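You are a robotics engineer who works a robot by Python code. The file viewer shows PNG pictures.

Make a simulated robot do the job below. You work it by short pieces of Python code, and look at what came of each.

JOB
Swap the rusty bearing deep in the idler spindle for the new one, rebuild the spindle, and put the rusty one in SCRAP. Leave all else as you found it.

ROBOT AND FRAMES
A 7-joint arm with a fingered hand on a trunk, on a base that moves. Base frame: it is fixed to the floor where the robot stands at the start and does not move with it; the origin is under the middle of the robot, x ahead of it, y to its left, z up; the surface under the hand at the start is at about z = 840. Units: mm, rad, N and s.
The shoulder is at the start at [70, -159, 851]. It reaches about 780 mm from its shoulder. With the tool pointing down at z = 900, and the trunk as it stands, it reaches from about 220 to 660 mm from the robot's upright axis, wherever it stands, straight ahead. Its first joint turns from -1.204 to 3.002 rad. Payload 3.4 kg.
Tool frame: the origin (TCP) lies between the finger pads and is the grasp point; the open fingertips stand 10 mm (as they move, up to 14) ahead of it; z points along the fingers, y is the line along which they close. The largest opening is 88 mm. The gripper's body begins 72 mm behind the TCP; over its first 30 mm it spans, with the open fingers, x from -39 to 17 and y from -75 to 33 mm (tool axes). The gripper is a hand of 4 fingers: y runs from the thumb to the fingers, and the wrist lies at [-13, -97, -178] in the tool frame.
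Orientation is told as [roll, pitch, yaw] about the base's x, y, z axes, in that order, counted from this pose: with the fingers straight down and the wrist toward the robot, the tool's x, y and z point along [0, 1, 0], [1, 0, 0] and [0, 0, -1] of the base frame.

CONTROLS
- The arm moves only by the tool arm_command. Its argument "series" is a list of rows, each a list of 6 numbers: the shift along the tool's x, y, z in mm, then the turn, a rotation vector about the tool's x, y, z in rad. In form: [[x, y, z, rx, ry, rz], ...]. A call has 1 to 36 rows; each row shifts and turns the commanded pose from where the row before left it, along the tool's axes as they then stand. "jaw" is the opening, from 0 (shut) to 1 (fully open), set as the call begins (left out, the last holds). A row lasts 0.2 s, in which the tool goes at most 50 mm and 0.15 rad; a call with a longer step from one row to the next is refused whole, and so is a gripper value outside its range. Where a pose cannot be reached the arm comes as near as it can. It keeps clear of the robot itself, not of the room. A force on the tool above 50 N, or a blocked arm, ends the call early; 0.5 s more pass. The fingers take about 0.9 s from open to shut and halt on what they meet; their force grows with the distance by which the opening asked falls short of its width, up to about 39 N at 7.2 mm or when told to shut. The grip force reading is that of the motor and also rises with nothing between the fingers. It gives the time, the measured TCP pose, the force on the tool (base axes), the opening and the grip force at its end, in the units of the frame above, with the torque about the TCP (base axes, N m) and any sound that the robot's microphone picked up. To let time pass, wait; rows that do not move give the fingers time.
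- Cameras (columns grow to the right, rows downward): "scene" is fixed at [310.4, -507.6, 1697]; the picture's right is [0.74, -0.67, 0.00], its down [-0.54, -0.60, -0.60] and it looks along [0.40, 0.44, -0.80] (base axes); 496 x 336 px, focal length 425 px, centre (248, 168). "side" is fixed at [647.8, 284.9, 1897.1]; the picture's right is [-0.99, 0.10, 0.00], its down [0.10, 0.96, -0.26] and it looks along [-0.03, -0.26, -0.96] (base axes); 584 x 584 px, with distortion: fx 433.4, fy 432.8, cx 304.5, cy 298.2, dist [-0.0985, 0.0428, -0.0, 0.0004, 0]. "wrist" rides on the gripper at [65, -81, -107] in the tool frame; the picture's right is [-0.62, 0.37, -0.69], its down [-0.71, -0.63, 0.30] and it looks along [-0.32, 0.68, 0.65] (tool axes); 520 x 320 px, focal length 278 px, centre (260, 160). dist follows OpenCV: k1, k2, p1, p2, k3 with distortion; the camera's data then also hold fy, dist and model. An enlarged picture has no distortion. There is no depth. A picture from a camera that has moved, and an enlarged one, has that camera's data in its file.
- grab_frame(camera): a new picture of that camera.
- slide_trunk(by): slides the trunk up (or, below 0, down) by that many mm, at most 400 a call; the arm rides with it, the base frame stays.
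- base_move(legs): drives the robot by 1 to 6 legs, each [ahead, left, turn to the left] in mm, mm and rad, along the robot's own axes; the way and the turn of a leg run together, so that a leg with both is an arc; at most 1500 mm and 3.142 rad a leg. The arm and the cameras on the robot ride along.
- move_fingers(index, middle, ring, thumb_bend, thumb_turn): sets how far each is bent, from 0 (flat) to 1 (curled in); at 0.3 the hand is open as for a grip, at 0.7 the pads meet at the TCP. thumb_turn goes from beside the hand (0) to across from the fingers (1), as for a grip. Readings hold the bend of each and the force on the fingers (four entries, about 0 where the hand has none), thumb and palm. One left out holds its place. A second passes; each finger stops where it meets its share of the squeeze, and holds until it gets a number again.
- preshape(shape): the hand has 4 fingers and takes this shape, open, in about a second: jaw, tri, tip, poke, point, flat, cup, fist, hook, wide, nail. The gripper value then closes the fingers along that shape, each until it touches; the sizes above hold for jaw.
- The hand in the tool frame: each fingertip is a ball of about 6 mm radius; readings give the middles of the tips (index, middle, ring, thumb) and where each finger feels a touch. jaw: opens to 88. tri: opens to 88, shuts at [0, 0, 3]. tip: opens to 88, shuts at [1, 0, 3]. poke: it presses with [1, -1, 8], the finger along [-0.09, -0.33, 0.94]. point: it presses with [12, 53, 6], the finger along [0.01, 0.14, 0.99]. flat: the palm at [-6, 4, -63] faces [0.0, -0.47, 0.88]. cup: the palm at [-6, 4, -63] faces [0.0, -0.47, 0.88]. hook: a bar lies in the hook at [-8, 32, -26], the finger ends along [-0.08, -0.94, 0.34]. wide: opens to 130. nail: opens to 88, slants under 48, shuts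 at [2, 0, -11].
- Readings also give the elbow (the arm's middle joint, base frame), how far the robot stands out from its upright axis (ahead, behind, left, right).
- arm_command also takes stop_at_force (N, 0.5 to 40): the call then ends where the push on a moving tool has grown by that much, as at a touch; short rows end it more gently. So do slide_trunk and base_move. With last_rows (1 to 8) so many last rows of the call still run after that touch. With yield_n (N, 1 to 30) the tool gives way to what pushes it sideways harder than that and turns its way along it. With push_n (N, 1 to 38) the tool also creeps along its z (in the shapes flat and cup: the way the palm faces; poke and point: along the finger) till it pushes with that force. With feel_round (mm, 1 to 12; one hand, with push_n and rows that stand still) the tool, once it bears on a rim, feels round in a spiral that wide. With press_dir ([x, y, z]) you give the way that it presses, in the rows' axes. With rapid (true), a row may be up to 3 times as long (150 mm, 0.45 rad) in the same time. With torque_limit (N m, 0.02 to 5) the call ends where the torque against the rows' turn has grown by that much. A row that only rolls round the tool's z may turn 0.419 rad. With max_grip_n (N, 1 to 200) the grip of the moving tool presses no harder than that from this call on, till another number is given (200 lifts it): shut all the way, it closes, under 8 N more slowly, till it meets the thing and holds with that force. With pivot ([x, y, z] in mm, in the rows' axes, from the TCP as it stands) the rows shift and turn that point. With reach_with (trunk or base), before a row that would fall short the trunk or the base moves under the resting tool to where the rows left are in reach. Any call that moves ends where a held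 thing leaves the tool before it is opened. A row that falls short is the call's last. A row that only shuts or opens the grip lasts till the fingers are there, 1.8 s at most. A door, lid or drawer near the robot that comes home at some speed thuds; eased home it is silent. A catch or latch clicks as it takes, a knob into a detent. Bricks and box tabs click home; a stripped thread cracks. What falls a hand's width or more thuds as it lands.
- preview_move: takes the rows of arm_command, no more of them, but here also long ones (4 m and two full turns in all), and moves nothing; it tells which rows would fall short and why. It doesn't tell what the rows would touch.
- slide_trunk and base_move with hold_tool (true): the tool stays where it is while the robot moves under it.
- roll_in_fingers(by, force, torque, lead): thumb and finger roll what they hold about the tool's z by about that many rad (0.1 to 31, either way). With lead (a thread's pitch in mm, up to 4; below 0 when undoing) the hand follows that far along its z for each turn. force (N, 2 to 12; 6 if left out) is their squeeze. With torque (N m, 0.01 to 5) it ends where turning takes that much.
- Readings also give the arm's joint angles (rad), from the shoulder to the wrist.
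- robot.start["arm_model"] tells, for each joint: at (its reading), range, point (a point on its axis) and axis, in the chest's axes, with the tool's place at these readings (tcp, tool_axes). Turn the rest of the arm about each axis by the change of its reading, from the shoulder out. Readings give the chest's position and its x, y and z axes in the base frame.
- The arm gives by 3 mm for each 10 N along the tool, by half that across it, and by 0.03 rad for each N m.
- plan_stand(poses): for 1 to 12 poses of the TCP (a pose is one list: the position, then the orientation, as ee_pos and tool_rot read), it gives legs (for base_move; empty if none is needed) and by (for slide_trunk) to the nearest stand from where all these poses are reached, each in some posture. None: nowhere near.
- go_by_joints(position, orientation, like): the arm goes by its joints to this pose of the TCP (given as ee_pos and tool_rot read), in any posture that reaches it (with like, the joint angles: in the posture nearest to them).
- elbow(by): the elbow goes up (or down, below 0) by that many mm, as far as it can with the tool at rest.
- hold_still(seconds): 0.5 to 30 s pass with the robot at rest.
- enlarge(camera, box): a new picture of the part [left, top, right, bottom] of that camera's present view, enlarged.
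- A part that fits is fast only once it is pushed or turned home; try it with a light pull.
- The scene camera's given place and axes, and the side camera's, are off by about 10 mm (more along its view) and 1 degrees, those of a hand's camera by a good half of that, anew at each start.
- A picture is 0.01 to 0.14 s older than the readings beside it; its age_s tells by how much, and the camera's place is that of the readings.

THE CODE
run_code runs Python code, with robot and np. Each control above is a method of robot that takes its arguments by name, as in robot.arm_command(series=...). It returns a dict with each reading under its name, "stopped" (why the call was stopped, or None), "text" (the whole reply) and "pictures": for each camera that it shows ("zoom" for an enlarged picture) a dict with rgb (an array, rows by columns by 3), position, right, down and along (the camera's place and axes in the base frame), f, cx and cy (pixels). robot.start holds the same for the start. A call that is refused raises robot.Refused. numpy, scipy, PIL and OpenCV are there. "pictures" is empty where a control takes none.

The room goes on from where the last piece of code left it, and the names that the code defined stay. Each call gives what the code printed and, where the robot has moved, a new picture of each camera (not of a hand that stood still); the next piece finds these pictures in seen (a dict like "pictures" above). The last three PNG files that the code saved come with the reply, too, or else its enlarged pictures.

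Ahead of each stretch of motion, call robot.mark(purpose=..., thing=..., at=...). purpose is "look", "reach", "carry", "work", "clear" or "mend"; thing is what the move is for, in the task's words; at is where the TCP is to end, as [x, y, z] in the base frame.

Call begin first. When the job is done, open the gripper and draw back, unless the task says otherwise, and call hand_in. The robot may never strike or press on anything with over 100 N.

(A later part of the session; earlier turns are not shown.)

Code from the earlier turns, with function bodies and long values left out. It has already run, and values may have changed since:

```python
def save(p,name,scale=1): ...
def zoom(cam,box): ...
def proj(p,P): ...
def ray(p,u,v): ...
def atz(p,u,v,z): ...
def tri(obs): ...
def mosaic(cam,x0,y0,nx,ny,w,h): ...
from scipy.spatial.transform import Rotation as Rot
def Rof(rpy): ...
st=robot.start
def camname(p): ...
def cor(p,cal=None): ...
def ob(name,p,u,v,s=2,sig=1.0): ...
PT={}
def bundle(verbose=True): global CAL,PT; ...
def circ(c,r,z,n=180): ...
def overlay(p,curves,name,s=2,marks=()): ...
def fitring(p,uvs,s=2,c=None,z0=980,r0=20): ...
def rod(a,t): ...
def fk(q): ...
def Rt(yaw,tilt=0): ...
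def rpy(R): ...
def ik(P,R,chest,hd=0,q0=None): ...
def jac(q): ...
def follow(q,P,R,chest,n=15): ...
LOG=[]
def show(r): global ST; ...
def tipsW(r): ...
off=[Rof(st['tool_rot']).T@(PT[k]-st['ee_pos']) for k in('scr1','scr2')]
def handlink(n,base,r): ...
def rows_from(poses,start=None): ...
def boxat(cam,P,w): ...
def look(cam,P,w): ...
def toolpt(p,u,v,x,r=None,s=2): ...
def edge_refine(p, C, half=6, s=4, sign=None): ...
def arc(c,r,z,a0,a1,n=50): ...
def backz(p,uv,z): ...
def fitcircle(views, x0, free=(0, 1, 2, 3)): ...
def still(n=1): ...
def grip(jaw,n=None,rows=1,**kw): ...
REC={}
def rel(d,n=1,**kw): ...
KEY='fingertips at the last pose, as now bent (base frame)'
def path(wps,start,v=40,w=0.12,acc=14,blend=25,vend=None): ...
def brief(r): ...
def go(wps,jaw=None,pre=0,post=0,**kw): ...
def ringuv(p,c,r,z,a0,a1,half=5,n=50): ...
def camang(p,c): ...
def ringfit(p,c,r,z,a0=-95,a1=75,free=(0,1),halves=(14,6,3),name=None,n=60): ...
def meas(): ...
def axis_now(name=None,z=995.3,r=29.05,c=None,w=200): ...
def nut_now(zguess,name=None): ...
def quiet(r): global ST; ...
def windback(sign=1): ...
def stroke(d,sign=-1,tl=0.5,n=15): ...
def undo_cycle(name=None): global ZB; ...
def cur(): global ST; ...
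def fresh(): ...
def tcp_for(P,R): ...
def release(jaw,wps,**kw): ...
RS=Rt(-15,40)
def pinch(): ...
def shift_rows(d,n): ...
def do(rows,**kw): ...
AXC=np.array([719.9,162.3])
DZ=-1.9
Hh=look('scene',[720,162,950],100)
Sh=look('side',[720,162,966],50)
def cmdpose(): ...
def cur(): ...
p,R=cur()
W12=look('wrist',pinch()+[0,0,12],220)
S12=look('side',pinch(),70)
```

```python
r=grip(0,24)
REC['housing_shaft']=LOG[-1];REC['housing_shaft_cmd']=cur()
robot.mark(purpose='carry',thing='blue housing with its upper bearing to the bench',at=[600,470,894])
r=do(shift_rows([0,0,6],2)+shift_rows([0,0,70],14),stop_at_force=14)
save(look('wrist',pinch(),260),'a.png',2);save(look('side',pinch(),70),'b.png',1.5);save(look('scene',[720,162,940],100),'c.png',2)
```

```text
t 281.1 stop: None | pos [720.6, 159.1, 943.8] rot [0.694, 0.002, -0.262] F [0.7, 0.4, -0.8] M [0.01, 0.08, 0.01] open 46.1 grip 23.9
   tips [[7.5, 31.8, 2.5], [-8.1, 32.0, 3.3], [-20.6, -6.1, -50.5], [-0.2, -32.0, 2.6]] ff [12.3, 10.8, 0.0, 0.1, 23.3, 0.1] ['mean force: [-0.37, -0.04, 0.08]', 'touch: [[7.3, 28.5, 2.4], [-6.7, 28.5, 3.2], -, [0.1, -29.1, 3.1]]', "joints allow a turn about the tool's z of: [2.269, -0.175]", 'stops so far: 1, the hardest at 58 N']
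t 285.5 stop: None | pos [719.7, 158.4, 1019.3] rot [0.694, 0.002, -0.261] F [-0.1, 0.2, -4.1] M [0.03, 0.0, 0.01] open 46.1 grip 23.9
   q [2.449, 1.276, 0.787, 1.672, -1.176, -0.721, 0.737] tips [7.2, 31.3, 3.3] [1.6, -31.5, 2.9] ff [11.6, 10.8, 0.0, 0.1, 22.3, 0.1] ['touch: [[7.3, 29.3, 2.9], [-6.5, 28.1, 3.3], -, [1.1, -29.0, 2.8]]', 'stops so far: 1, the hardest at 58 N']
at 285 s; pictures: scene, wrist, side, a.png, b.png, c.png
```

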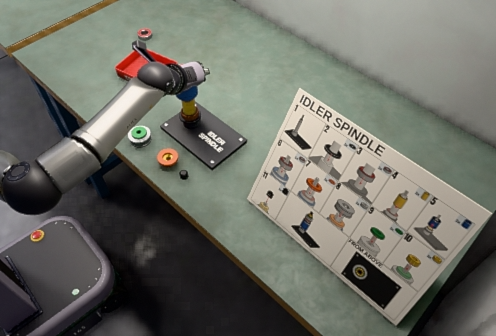

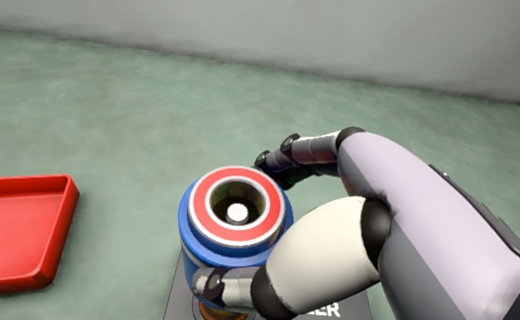

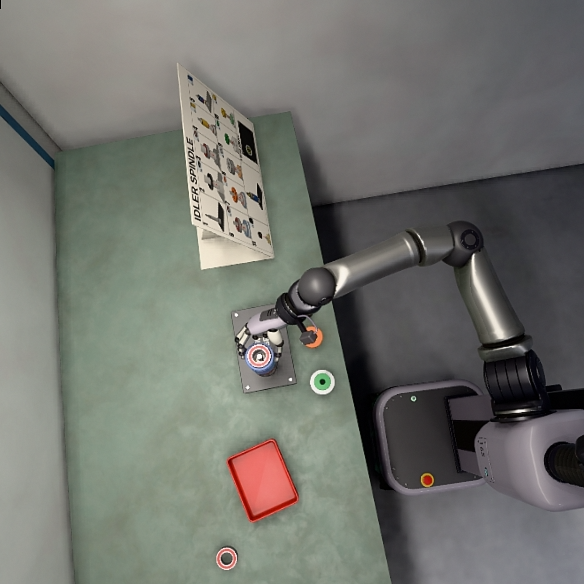

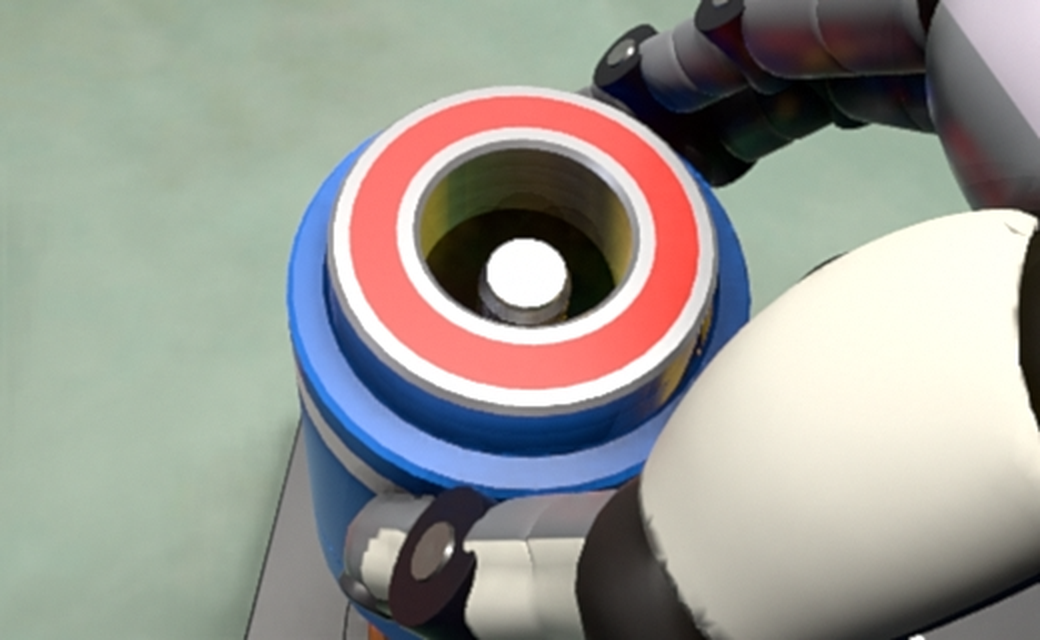

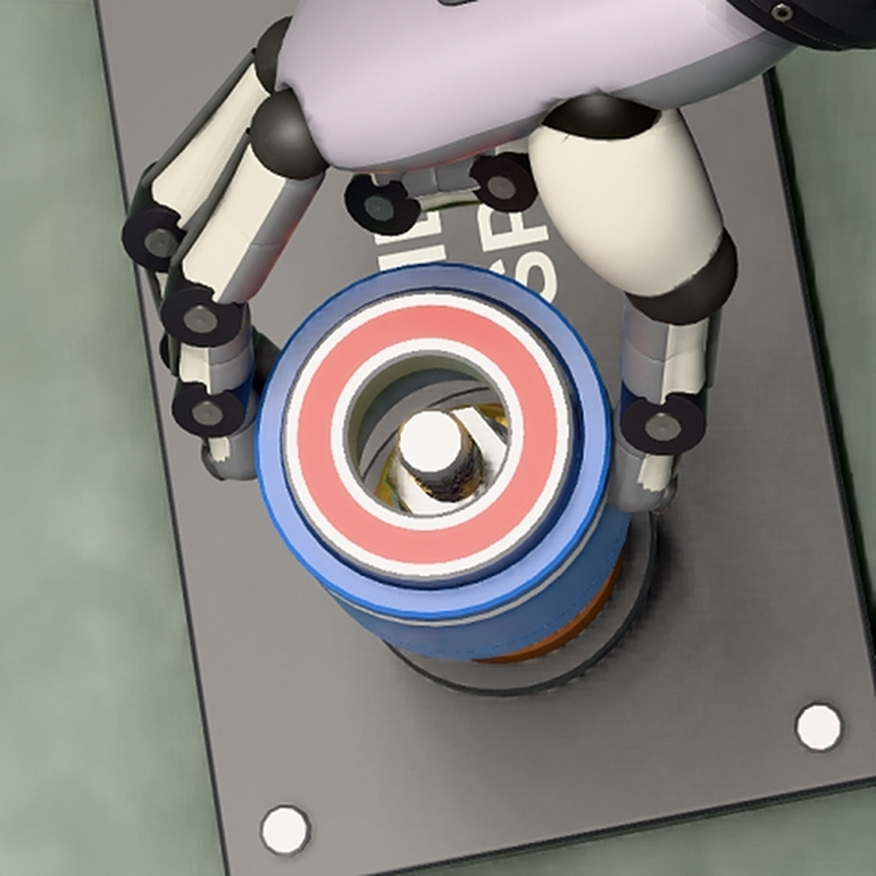

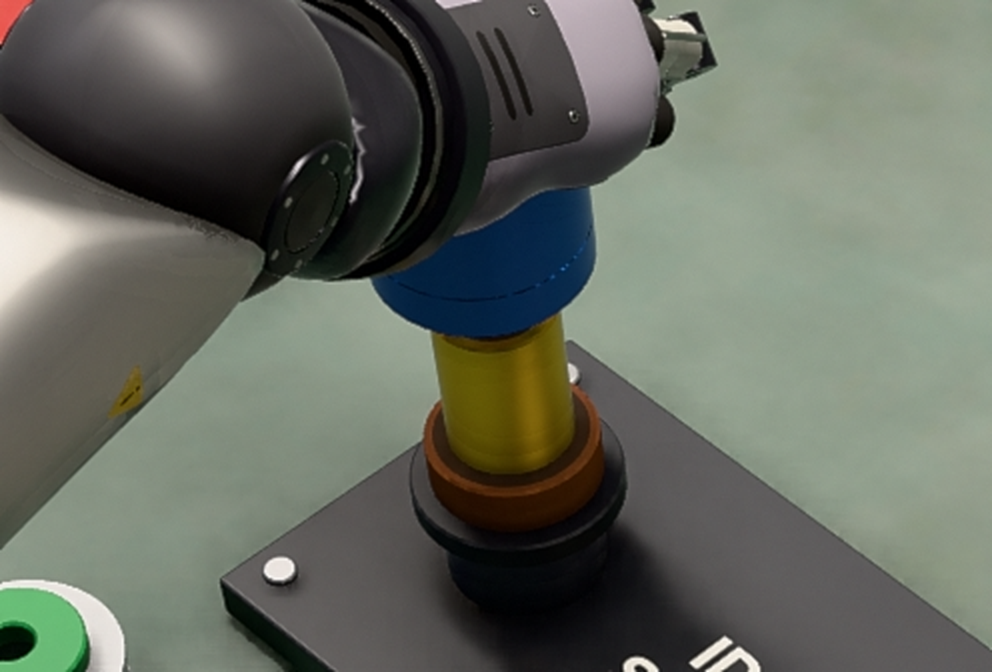

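```python
p0=cur()[0];RH=Rt(-5,40)
P=tcp_for([595,445,894],RH)
r=go([([p0[0],p0[1],1112],RS),([660,290,1105],Rt(-10,40)),(P+[8,-15,130],RH),(P+[0,0,10],RH)],v=38,acc=10,blend=22,vend=4)
r=do(shift_rows([0,0,-18],9),stop_at_force=5)
REC['housing_table']=LOG[-1];REC['housing_table_cmd']=cur();print(pinch())
save(look('wrist',pinch(),260),'a.png',2);Sv=look('side',[720,162,930],60);save(Sv,'b.png',1.5);Hv=look('scene',[720,162,950],100);save(Hv,'c.png',2)
```

```text
t 289.4 stop: None | pos [595.5, 444.3, 906.8] rot [0.696, 0.007, -0.086] F [0.4, -0.4, -3.5] M [-0.02, -0.02, -0.03] open 45.6 grip 24.4
   q [2.166, 0.82, 0.852, 2.368, -2.524, -0.668, 2.429] tips [7.2, 31.3, 3.3] [-0.2, -31.9, 2.5] ff [11.3, 11.0, 0.0, 0.0, 21.9, 0.0] ['touch: [[6.5, 28.7, 2.6], [-7.0, 29.1, 4.4], -, [-0.1, -26.9, 3.2]]', 'stops so far: 1, the hardest at 58 N']
t 291.8 stop: stopped in row 9: the force on the tool changed by as much as was asked; the commanded pose now lies on the row's line, as far along as the tool got | pos [595.1, 444.5, 895.5] rot [0.696, 0.004, -0.087] F [-0.5, -0.6, -0.8] M [-0.04, -0.07, 0.03] open 45.5 grip 24.1
   q [2.112, 0.824, 0.857, 2.361, -2.585, -0.681, 2.447] tips [7.2, 31.3, 3.3] [0.9, -31.7, 3.1] ff [11.8, 11.2, 0.0, 0.0, 22.0, 0.0] ['touch: [[7.2, 28.5, 2.3], [-6.8, 30.0, 4.0], -, [0.7, -27.6, 3.3]]', 'stops so far: 1, the hardest at 58 N']
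[595.42 445.94 893.59]
at 292 s; pictures: scene, wrist, side, a.png, b.png, c.png
```

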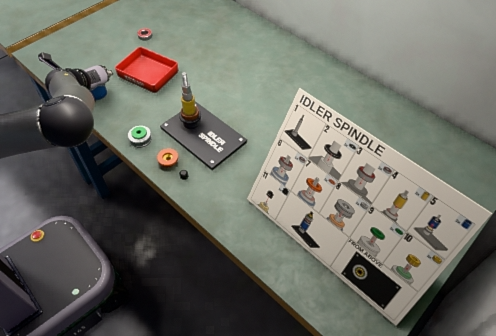

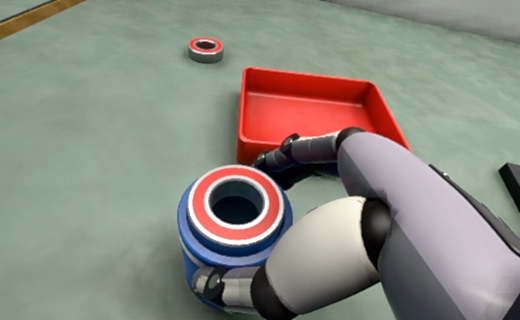

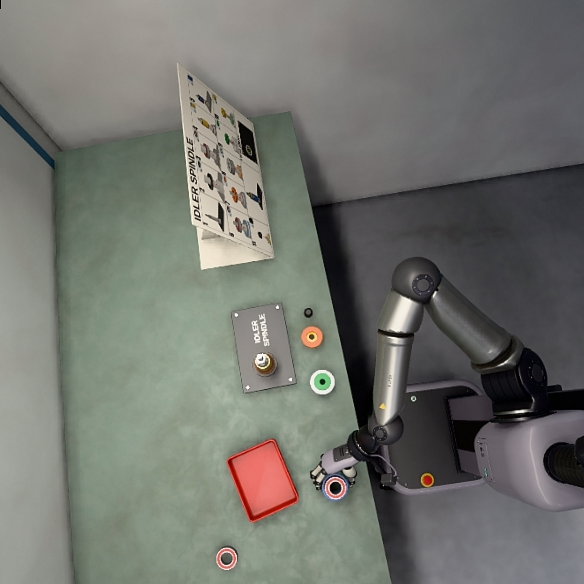

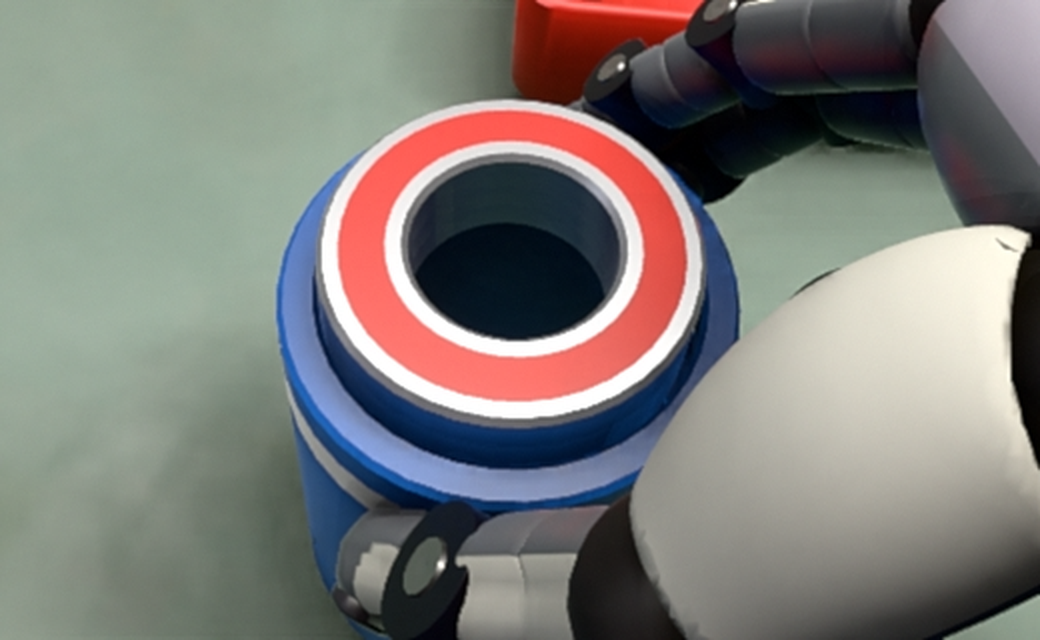

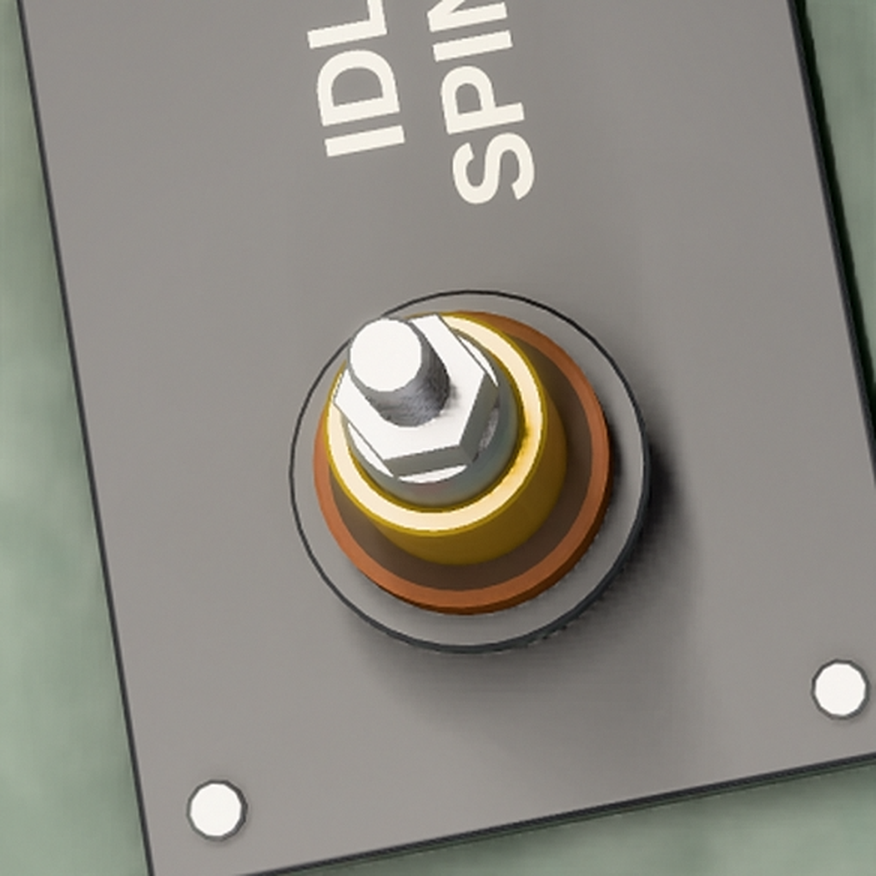

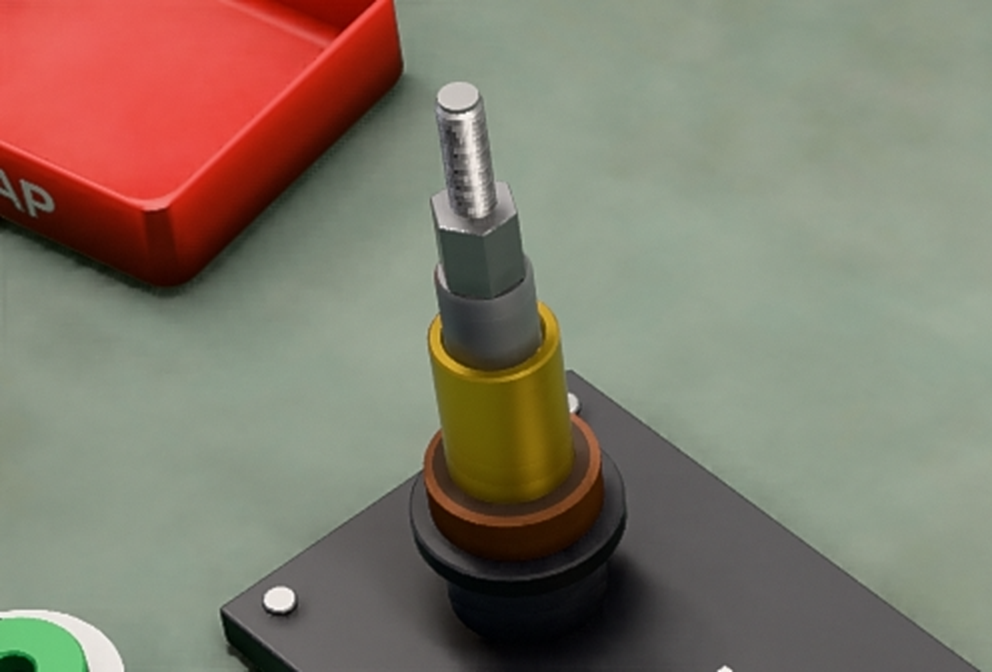

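```python
for n,uv,z0,r0 in [('sleeve top',[(429,342),(560,330),(497,380),(450,370),(545,365)],951,17),('sleeve bot',[(446,462),(573,452),(511,502)],906,17),('rusty top',[(425,470),(602,458),(515,527),(455,513),(580,505)],906,23),('rusty bot',[(430,503),(604,490),(519,561)],892,23),('black top',[(410,515),(626,497),(520,581)],892,29)]:
    print(n,*fitring(Hv,uv,c=AXC,z0=z0,r0=r0))
print(ringfit(Sv,AXC,16.7,951,a0=-60,a1=60,free=(3,),halves=(4,3)),ringfit(Sv,AXC,23,905.5,a0=-100,a1=100,free=(3,),halves=(4,3)))
robot.mark(purpose='reach',thing='yellow sleeve',at=tcp_for([720.6,161,938],RS).tolist())
p0=cur()[0]
r=go([(p0+[0,-3,70],RH),([640,290,1060],Rt(-10,40)),(tcp_for([720.4,162,1085],RS),RS),(tcp_for([720.4,161.2,990],RS),RS)],jaw=72/88,pre=3,v=45,blend=35,vend=8)
S13=look('side',pinch(),70);overlay(S13,[],'b.png',1.5,marks=list(tipsW(ST)))
save(look('side',[595,446,910],60),'a.png',1)
```

```text
sleeve top [ 16.67 950.29] 1.026494944880394
sleeve bot [ 16.7  906.56] 0.38752989703593954
rusty top [ 23.23 903.65] 0.9186101268955298
rusty bot [ 23.11 890.84] 0.030352404035813407
black top [ 28.74 889.19] 0.08039854523274315
(array([719.9 , 162.3 , 951.  ,  16.24]), 0.12082379977324109) (array([719.9 , 162.3 , 905.5 ,  23.72]), 0.20658373629904148)
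t 297.0 stop: None | pos [720.0, 160.1, 992.3] rot [0.704, 0.0, -0.26] F [-0.4, 0.0, -0.1] M [0.0, 0.02, 0.01] open 72.0 grip 0.1
   q [2.457, 1.278, 0.696, 1.696, -1.161, -0.628, 0.714] tips [7.2, 41.9, 3.3] [-0.2, -43.1, 2.6] ff [0.0, 0.0, 0.0, 0.0, 0.1, 0.1] ['stops so far: 1, the hardest at 58 N']
at 297 s; pictures: scene, wrist, side, b.png, a.png
```

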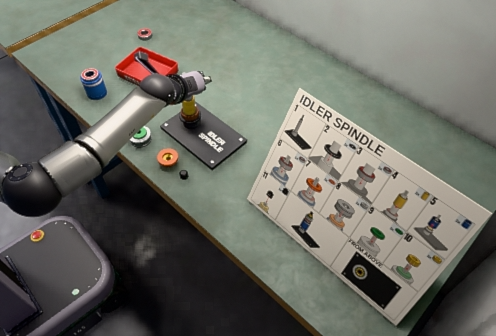

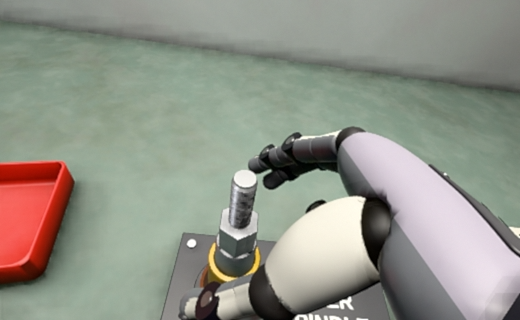

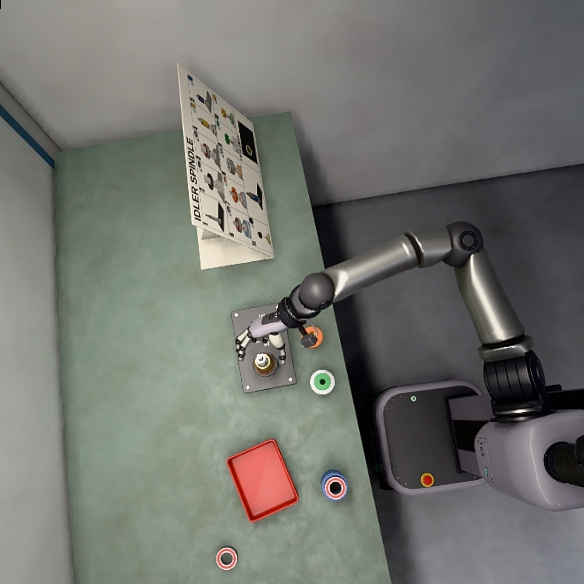

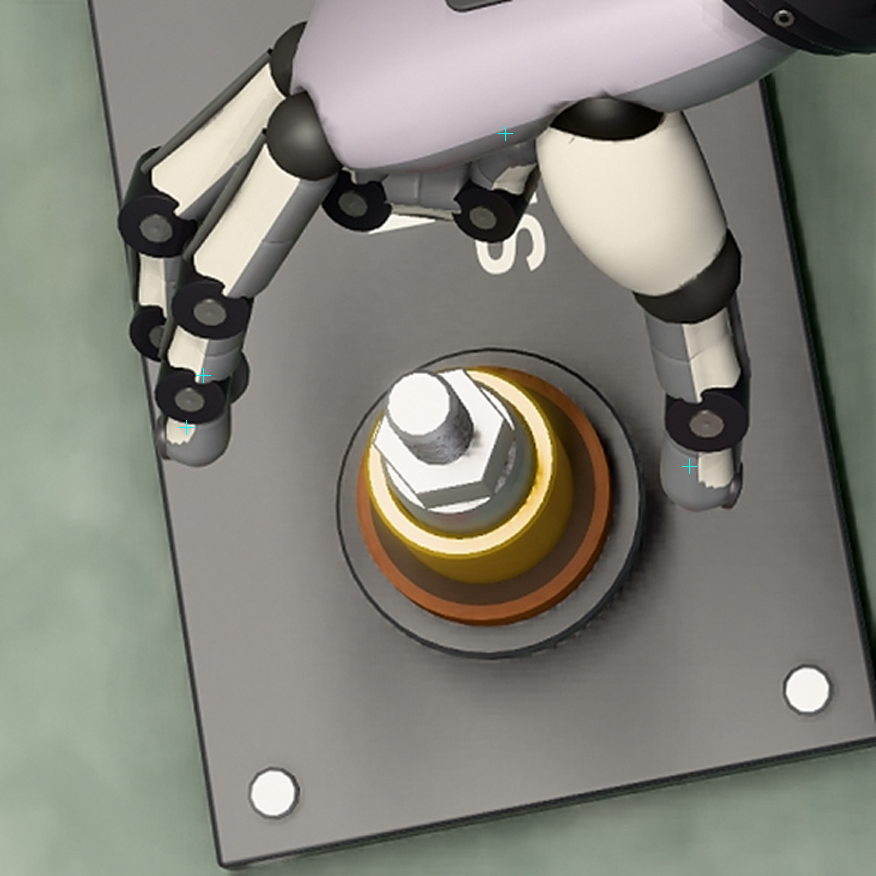

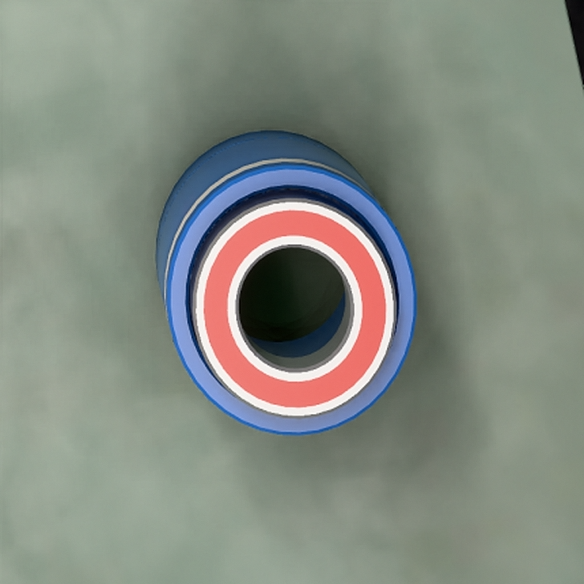

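```python
r=go([(tcp_for([720.8,160.6,938],RS),RS)],jaw=48/88,v=22,acc=8,vend=4)
S13=look('side',pinch(),70);overlay(S13,[circ(AXC,16.7,940)],'b.png',1.5,marks=list(tipsW(ST)));print(pinch())
r=grip(0,16)
REC['sleeve_shaft']=LOG[-1];REC['sleeve_shaft_cmd']=cur()
save(look('wrist',pinch(),220),'a.png',2)
```

```text
t 298.5 stop: None | pos [719.3, 159.0, 939.8] rot [0.698, 0.001, -0.259] F [-0.3, -0.2, -0.4] M [0.01, 0.0, 0.03] open 47.1 grip 0.0
   q [2.37, 1.283, 0.644, 1.716, -1.173, -0.499, 0.681] tips [6.8, 29.9, 3.6] [0.4, -30.4, 1.9] ff [0.0, 0.0, 0.0, 0.1, 0.1, 0.1] ['stops so far: 1, the hardest at 58 N']
[719.87 160.37 937.9 ]
t 300.4 stop: None | pos [719.8, 159.0, 939.6] rot [0.696, 0.002, -0.26] F [1.7, 0.3, 0.0] M [-0.03, -0.03, 0.01] open 27.6 grip 16.1
   tips [[8.1, 21.2, 2.9], [-7.3, 20.0, 2.7], [-20.6, -6.0, -50.7], [0.2, -19.8, 2.2]] ff [7.2, 7.4, 0.0, 0.0, 13.6, 0.0] ['mean force: [0.54, 0.07, 0.22]', 'touch: [[7.0, 16.4, 3.3], [-7.1, 16.7, 3.6], -, [0.2, -15.1, 2.0]]', "joints allow a turn about the tool's z of: [2.443, -0.175]", 'stops so far: 1, the hardest at 58 N']
at 300 s; pictures: scene, wrist, side, b.png, a.png
```

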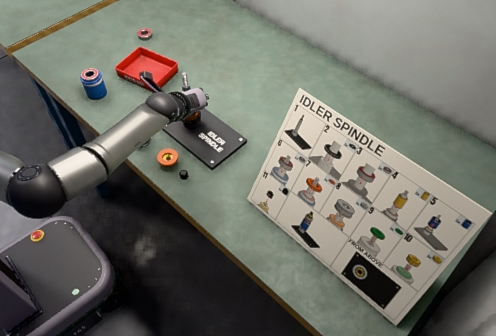

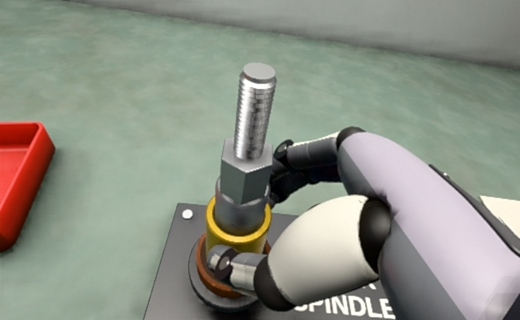

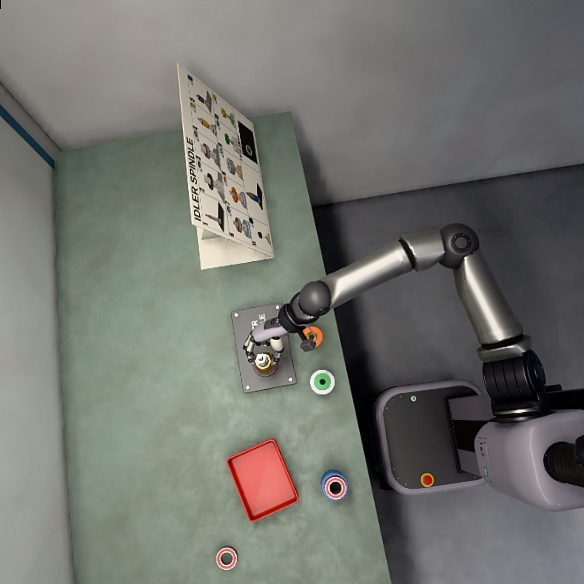

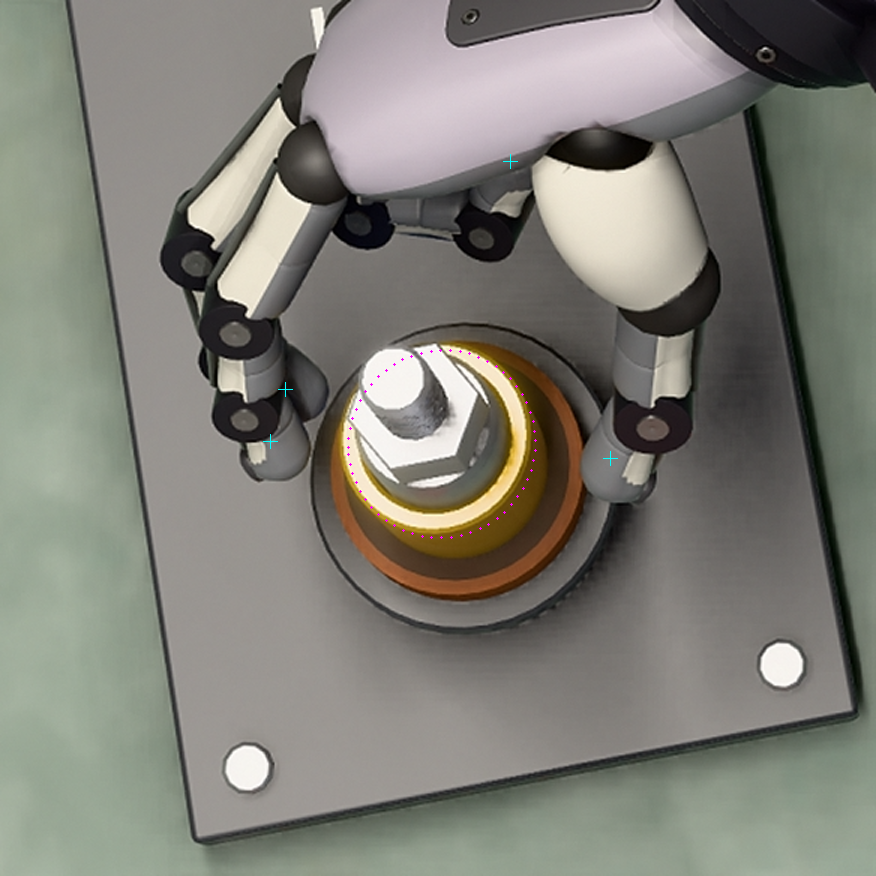

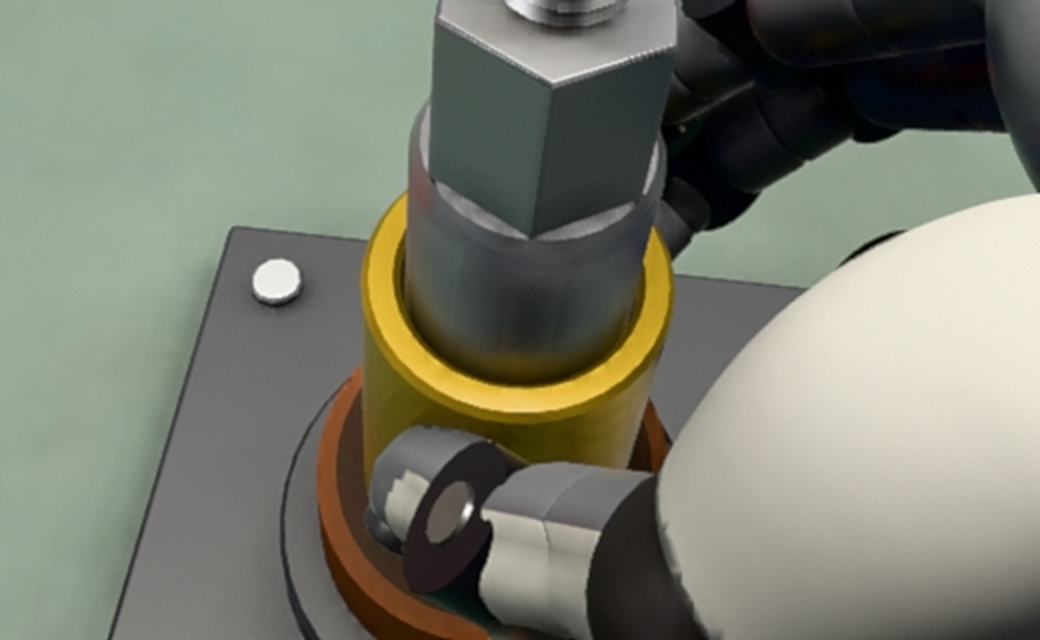

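```python
robot.mark(purpose='carry',thing='yellow sleeve to the bench',at=[605,325,878])
r=do(shift_rows([0,0,6],2)+shift_rows([0.4,0,70],14),stop_at_force=10)
if not r['stopped'] and r['opening']>20:
    p0=cur()[0]
    P=tcp_for([605,325,876.3],RH)
    r=go([([p0[0],p0[1],1090],RS),([650,255,1075],Rt(-10,40)),(P+[4,-6,110],RH),(P+[0,0,10],RH)],v=40,acc=12,blend=18,vend=4)
    save(look('wrist',pinch(),220),'c.png',2)
    r=do(shift_rows([0,0,-18],9),stop_at_force=3.5)
    REC['sleeve_table']=LOG[-1];REC['sleeve_table_cmd']=cur();print(pinch())
save(look('wrist',pinch(),220),'a.png',2);Sv2=look('side',[720,162,930],60);Hv2=look('scene',[720,162,950],100);save(Hv2,'b.png',2)
```

```text
t 304.0 stop: None | pos [719.3, 160.6, 1015.3] rot [0.698, 0.002, -0.262] F [-0.4, -0.6, -2.4] M [-0.04, -0.04, 0.0] open 27.3 grip 15.9
   q [2.52, 1.251, 0.682, 1.676, -1.129, -0.682, 0.717] tips [6.7, 20.0, 2.9] [0.2, -19.8, 2.2] ff [7.3, 7.2, 0.1, 0.0, 14.3, 0.0] ['touch: [[6.3, 17.4, 3.1], [-6.2, 16.9, 2.7], -, [-0.4, -16.4, 1.7]]', 'stops so far: 1, the hardest at 58 N']
t 307.8 stop: None | pos [605.5, 324.1, 887.0] rot [0.699, 0.005, -0.087] F [0.0, 0.5, -2.4] M [0.03, -0.01, -0.04] open 26.7 grip 15.9
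   q [2.302, 1.3, 0.613, 2.323, -2.199, -0.456, 1.693] tips [6.7, 20.0, 2.9] [0.2, -19.8, 2.2] ff [7.9, 7.8, 0.1, 0.0, 14.7, 0.0] ['touch: [[5.5, 17.3, 2.7], [-5.7, 17.4, 4.0], -, [0.6, -16.3, 1.6]]', 'stops so far: 1, the hardest at 58 N']
t 309.8 stop: stopped in row 8: the force on the tool changed by as much as was asked; the commanded pose now lies on the row's line, as far along as the tool got | pos [605.6, 322.7, 877.3] rot [0.699, 0.003, -0.088] F [0.9, 0.7, -0.8] M [-0.02, -0.02, -0.02] open 26.7 grip 15.5
   q [2.257, 1.297, 0.621, 2.314, -2.26, -0.44, 1.731] tips [6.7, 20.0, 2.9] [1.4, -20.1, 2.2] ff [8.2, 8.3, 0.0, 0.1, 15.2, 0.0] ['touch: [[6.2, 16.9, 2.4], [-5.7, 17.8, 4.0], -, [1.2, -16.2, 2.7]]', 'stops so far: 1, the hardest at 58 N']
[605.92 324.14 875.4 ]
at 310 s; pictures: scene, wrist, side, c.png, a.png, b.png
```

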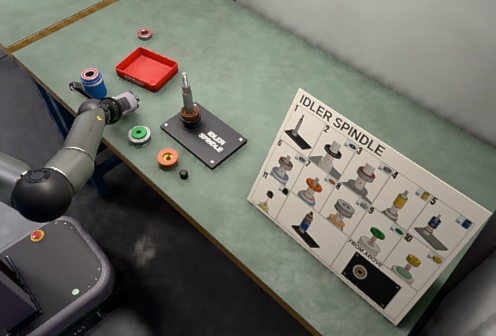

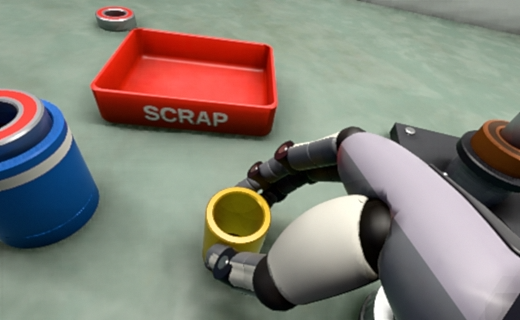

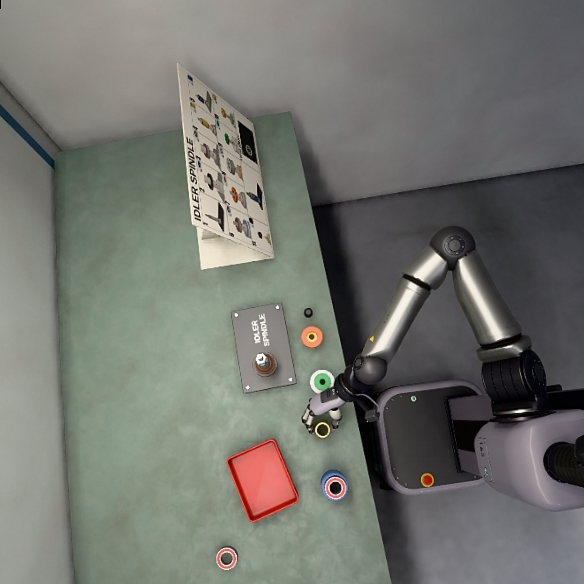

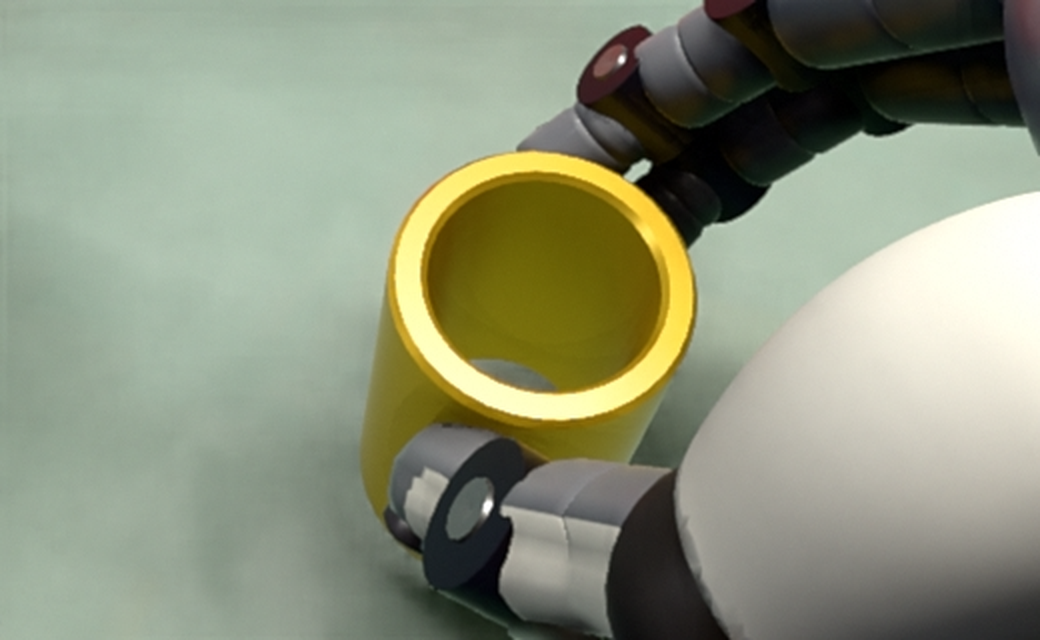

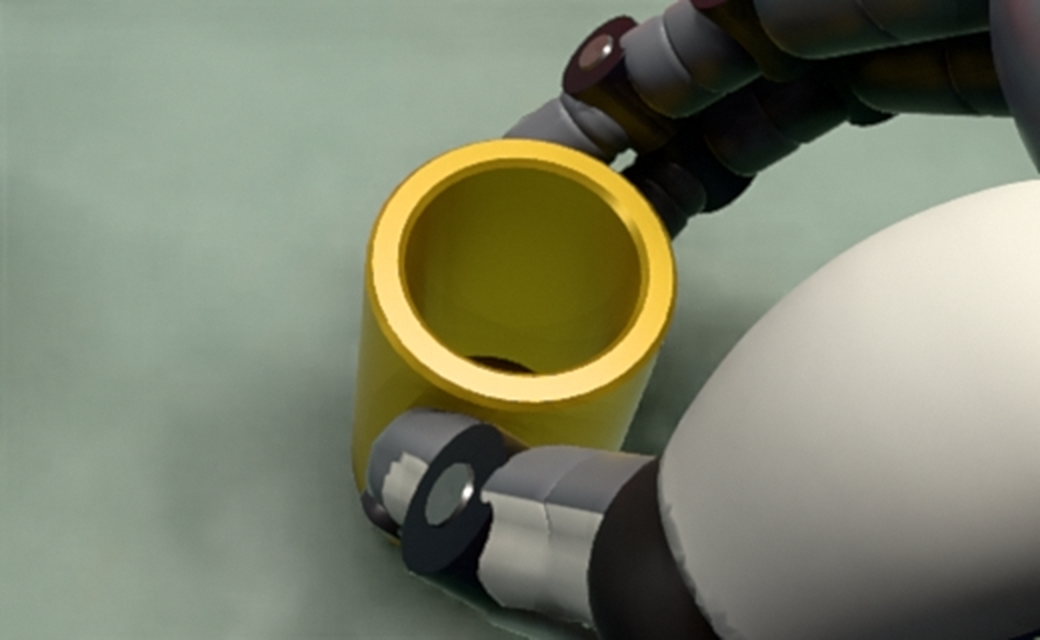

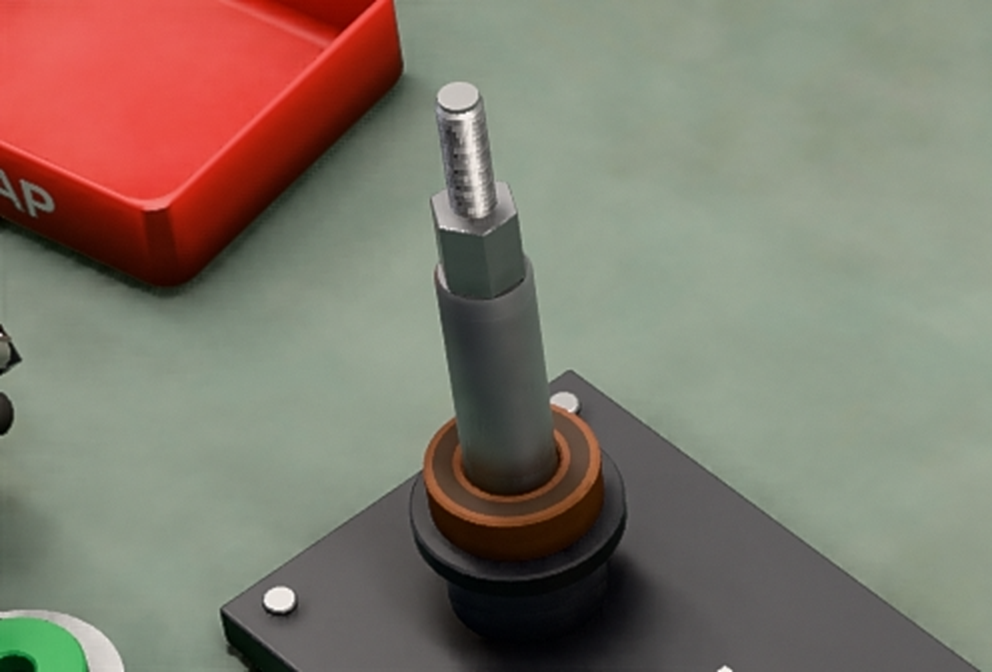

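```python
robot.mark(purpose='reach',thing='rusty bearing',at=tcp_for([720.8,161,898.5],RS).tolist())
p0=cur()[0]
r=go([(p0+[0,-3,70],RH),([655,240,1050],Rt(-10,40)),(tcp_for([720.4,161,1075],RS),RS)],jaw=50/88,pre=4,v=45,blend=35,vend=8)
r=show(robot.preshape(shape='tip'));PINV=np.array([0.3,0,2.7])
r=go([(tcp_for([720.8,160.5,915],RS),RS)],jaw=62/88,v=32,acc=10,vend=5,stop_at_force=None) if False else go([(tcp_for([720.8,160.5,915],RS),RS)],jaw=62/88,v=32,acc=10,vend=5)
W14=look('wrist',[720,162,905],200);print(ringfit(W14,AXC,23.2,904.3+DZ,a0=-135,a1=-40,name='a.png'),pinch())
S14=look('side',pinch(),70);overlay(S14,[circ(AXC,23.2,pinch()[2]+2)],'b.png',1.5,marks=list(tipsW(ST)))
save(look('scene',[605,325,870],83),'c.png',1)
```

```text
t 313.9 stop: None | pos [720.8, 160.5, 1076.1] rot [0.697, 0.005, -0.255] F [0.3, 0.2, 0.0] M [0.01, -0.01, -0.01] open 49.9 grip 0.1
   q [2.576, 1.189, 0.759, 1.583, -1.054, -0.824, 0.709] tips [7.0, 30.7, 2.6] [1.1, -31.8, 3.6] ff [0.0, 0.0, 0.0, 0.0, 0.1, 0.0] ['stops so far: 1, the hardest at 58 N']
t 314.8 stop: None | pos [720.8, 160.6, 1076.1] rot [0.697, 0.003, -0.255] F [0.2, -0.1, 0.1] M [0.0, 0.02, 0.0] open 81.5 grip 0.1
t 318.2 stop: None | pos [722.5, 158.0, 918.0] rot [0.697, 0.003, -0.255] F [0.3, -0.5, 0.5] M [0.01, -0.03, 0.03] open 63.9 grip 0.1
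   q [2.309, 1.269, 0.637, 1.696, -1.131, -0.44, 0.621] tips [0.6, 37.2, 4.0] [-0.4, -37.0, 2.6] ff [0.1, 0.1, 0.1, 0.0, 0.0, 0.0] ['stops so far: 1, the hardest at 58 N']
(array([718.22, 161.86, 902.4 ,  23.2 ]), 0.411422596762117) [722.99 159.9  916.12]
at 318 s; pictures: scene, wrist, side, a.png, b.png, c.png
```

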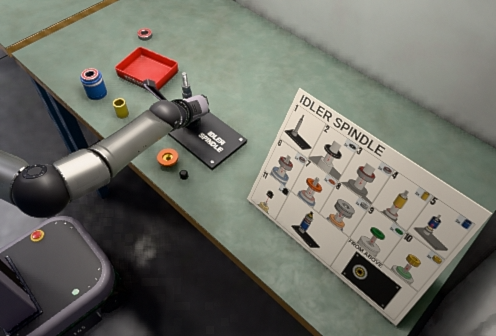

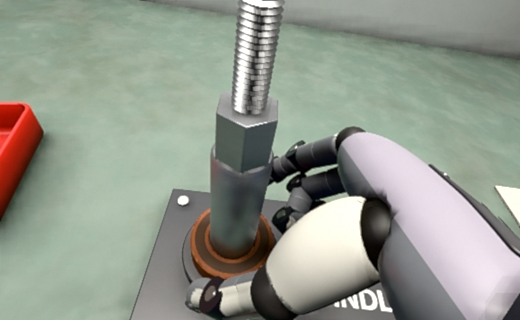

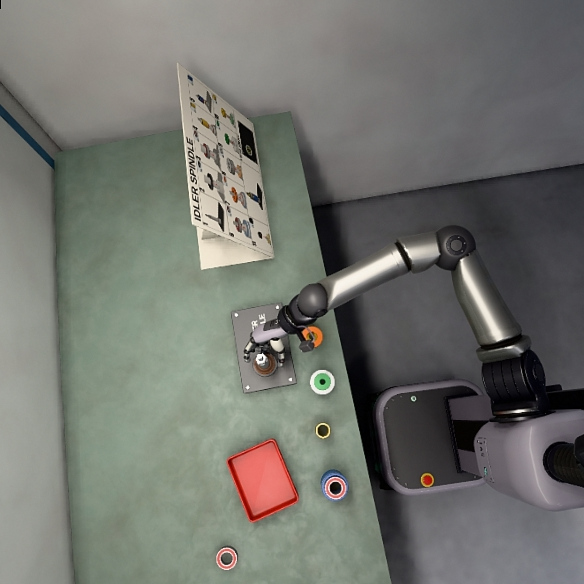

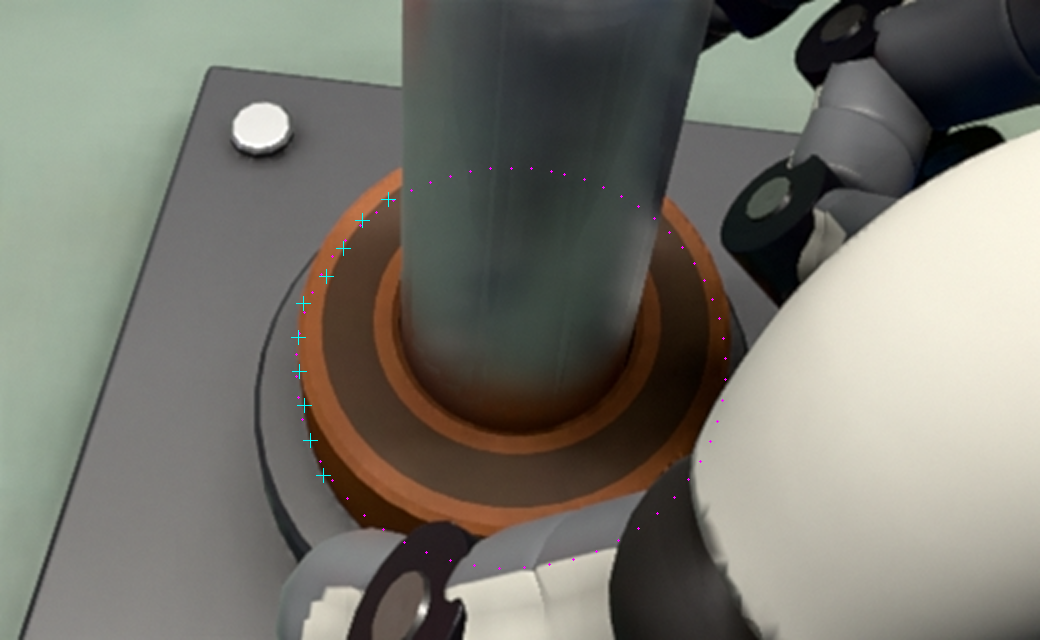

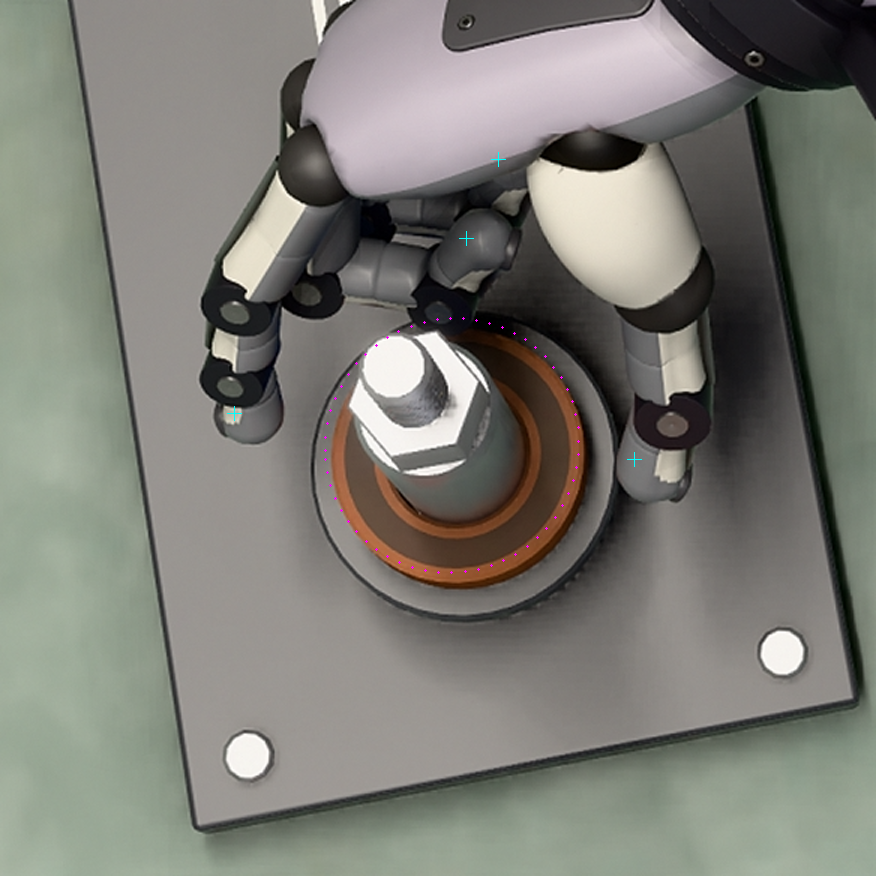

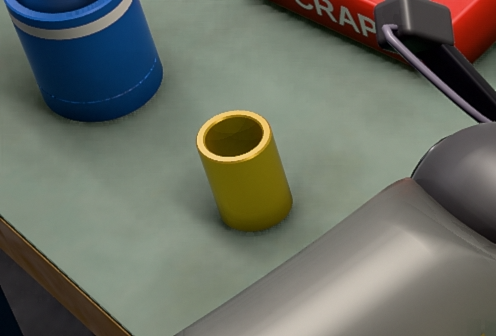

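```python
print(fitring(W14,[(322,345),(505,508),(710,335),(400,200),(660,235)],c=np.array([722.9,161.0]),z0=903,r0=20))
uv=np.array([(322,345),(505,508),(710,335),(400,200),(660,235),(380,460)])/2
print(fitcircle([(W14,uv)],[722,161,903,20.5],(0,1,3)))
print(atz(cor(W14),261/2,126/2,PT['bFL'][2]),PT['bFL'])
Hx=look('scene',np.array(ST['ee_pos'])+Rof(ST['tool_rot'])@off[0],60);Sx=look('side',np.array(ST['ee_pos'])+Rof(ST['tool_rot'])@off[1],50)
off=[Rof(st['tool_rot']).T@(PT[k]-st['ee_pos']) for k in('scr1','scr2')]
pr=[np.array(ST['ee_pos'])+Rof(ST['tool_rot'])@o for o in off];print(pr)
overlay(Hx,[],'a.png',2,marks=pr);overlay(Sx,[],'b.png',1,marks=pr)
```

```text
(array([ 21.23, 898.87]), np.float64(1.4837959780140118))
(array([720.8 , 162.42, 903.  ,  20.41]), 0.13260467958872013)
[769.72 209.   858.24] [768.49 209.7  858.24]
[array([703.09,  79.88, 976.7 ]), array([707.87,  97.89, 992.5 ])]
at 318 s; pictures: a.png, b.png
```

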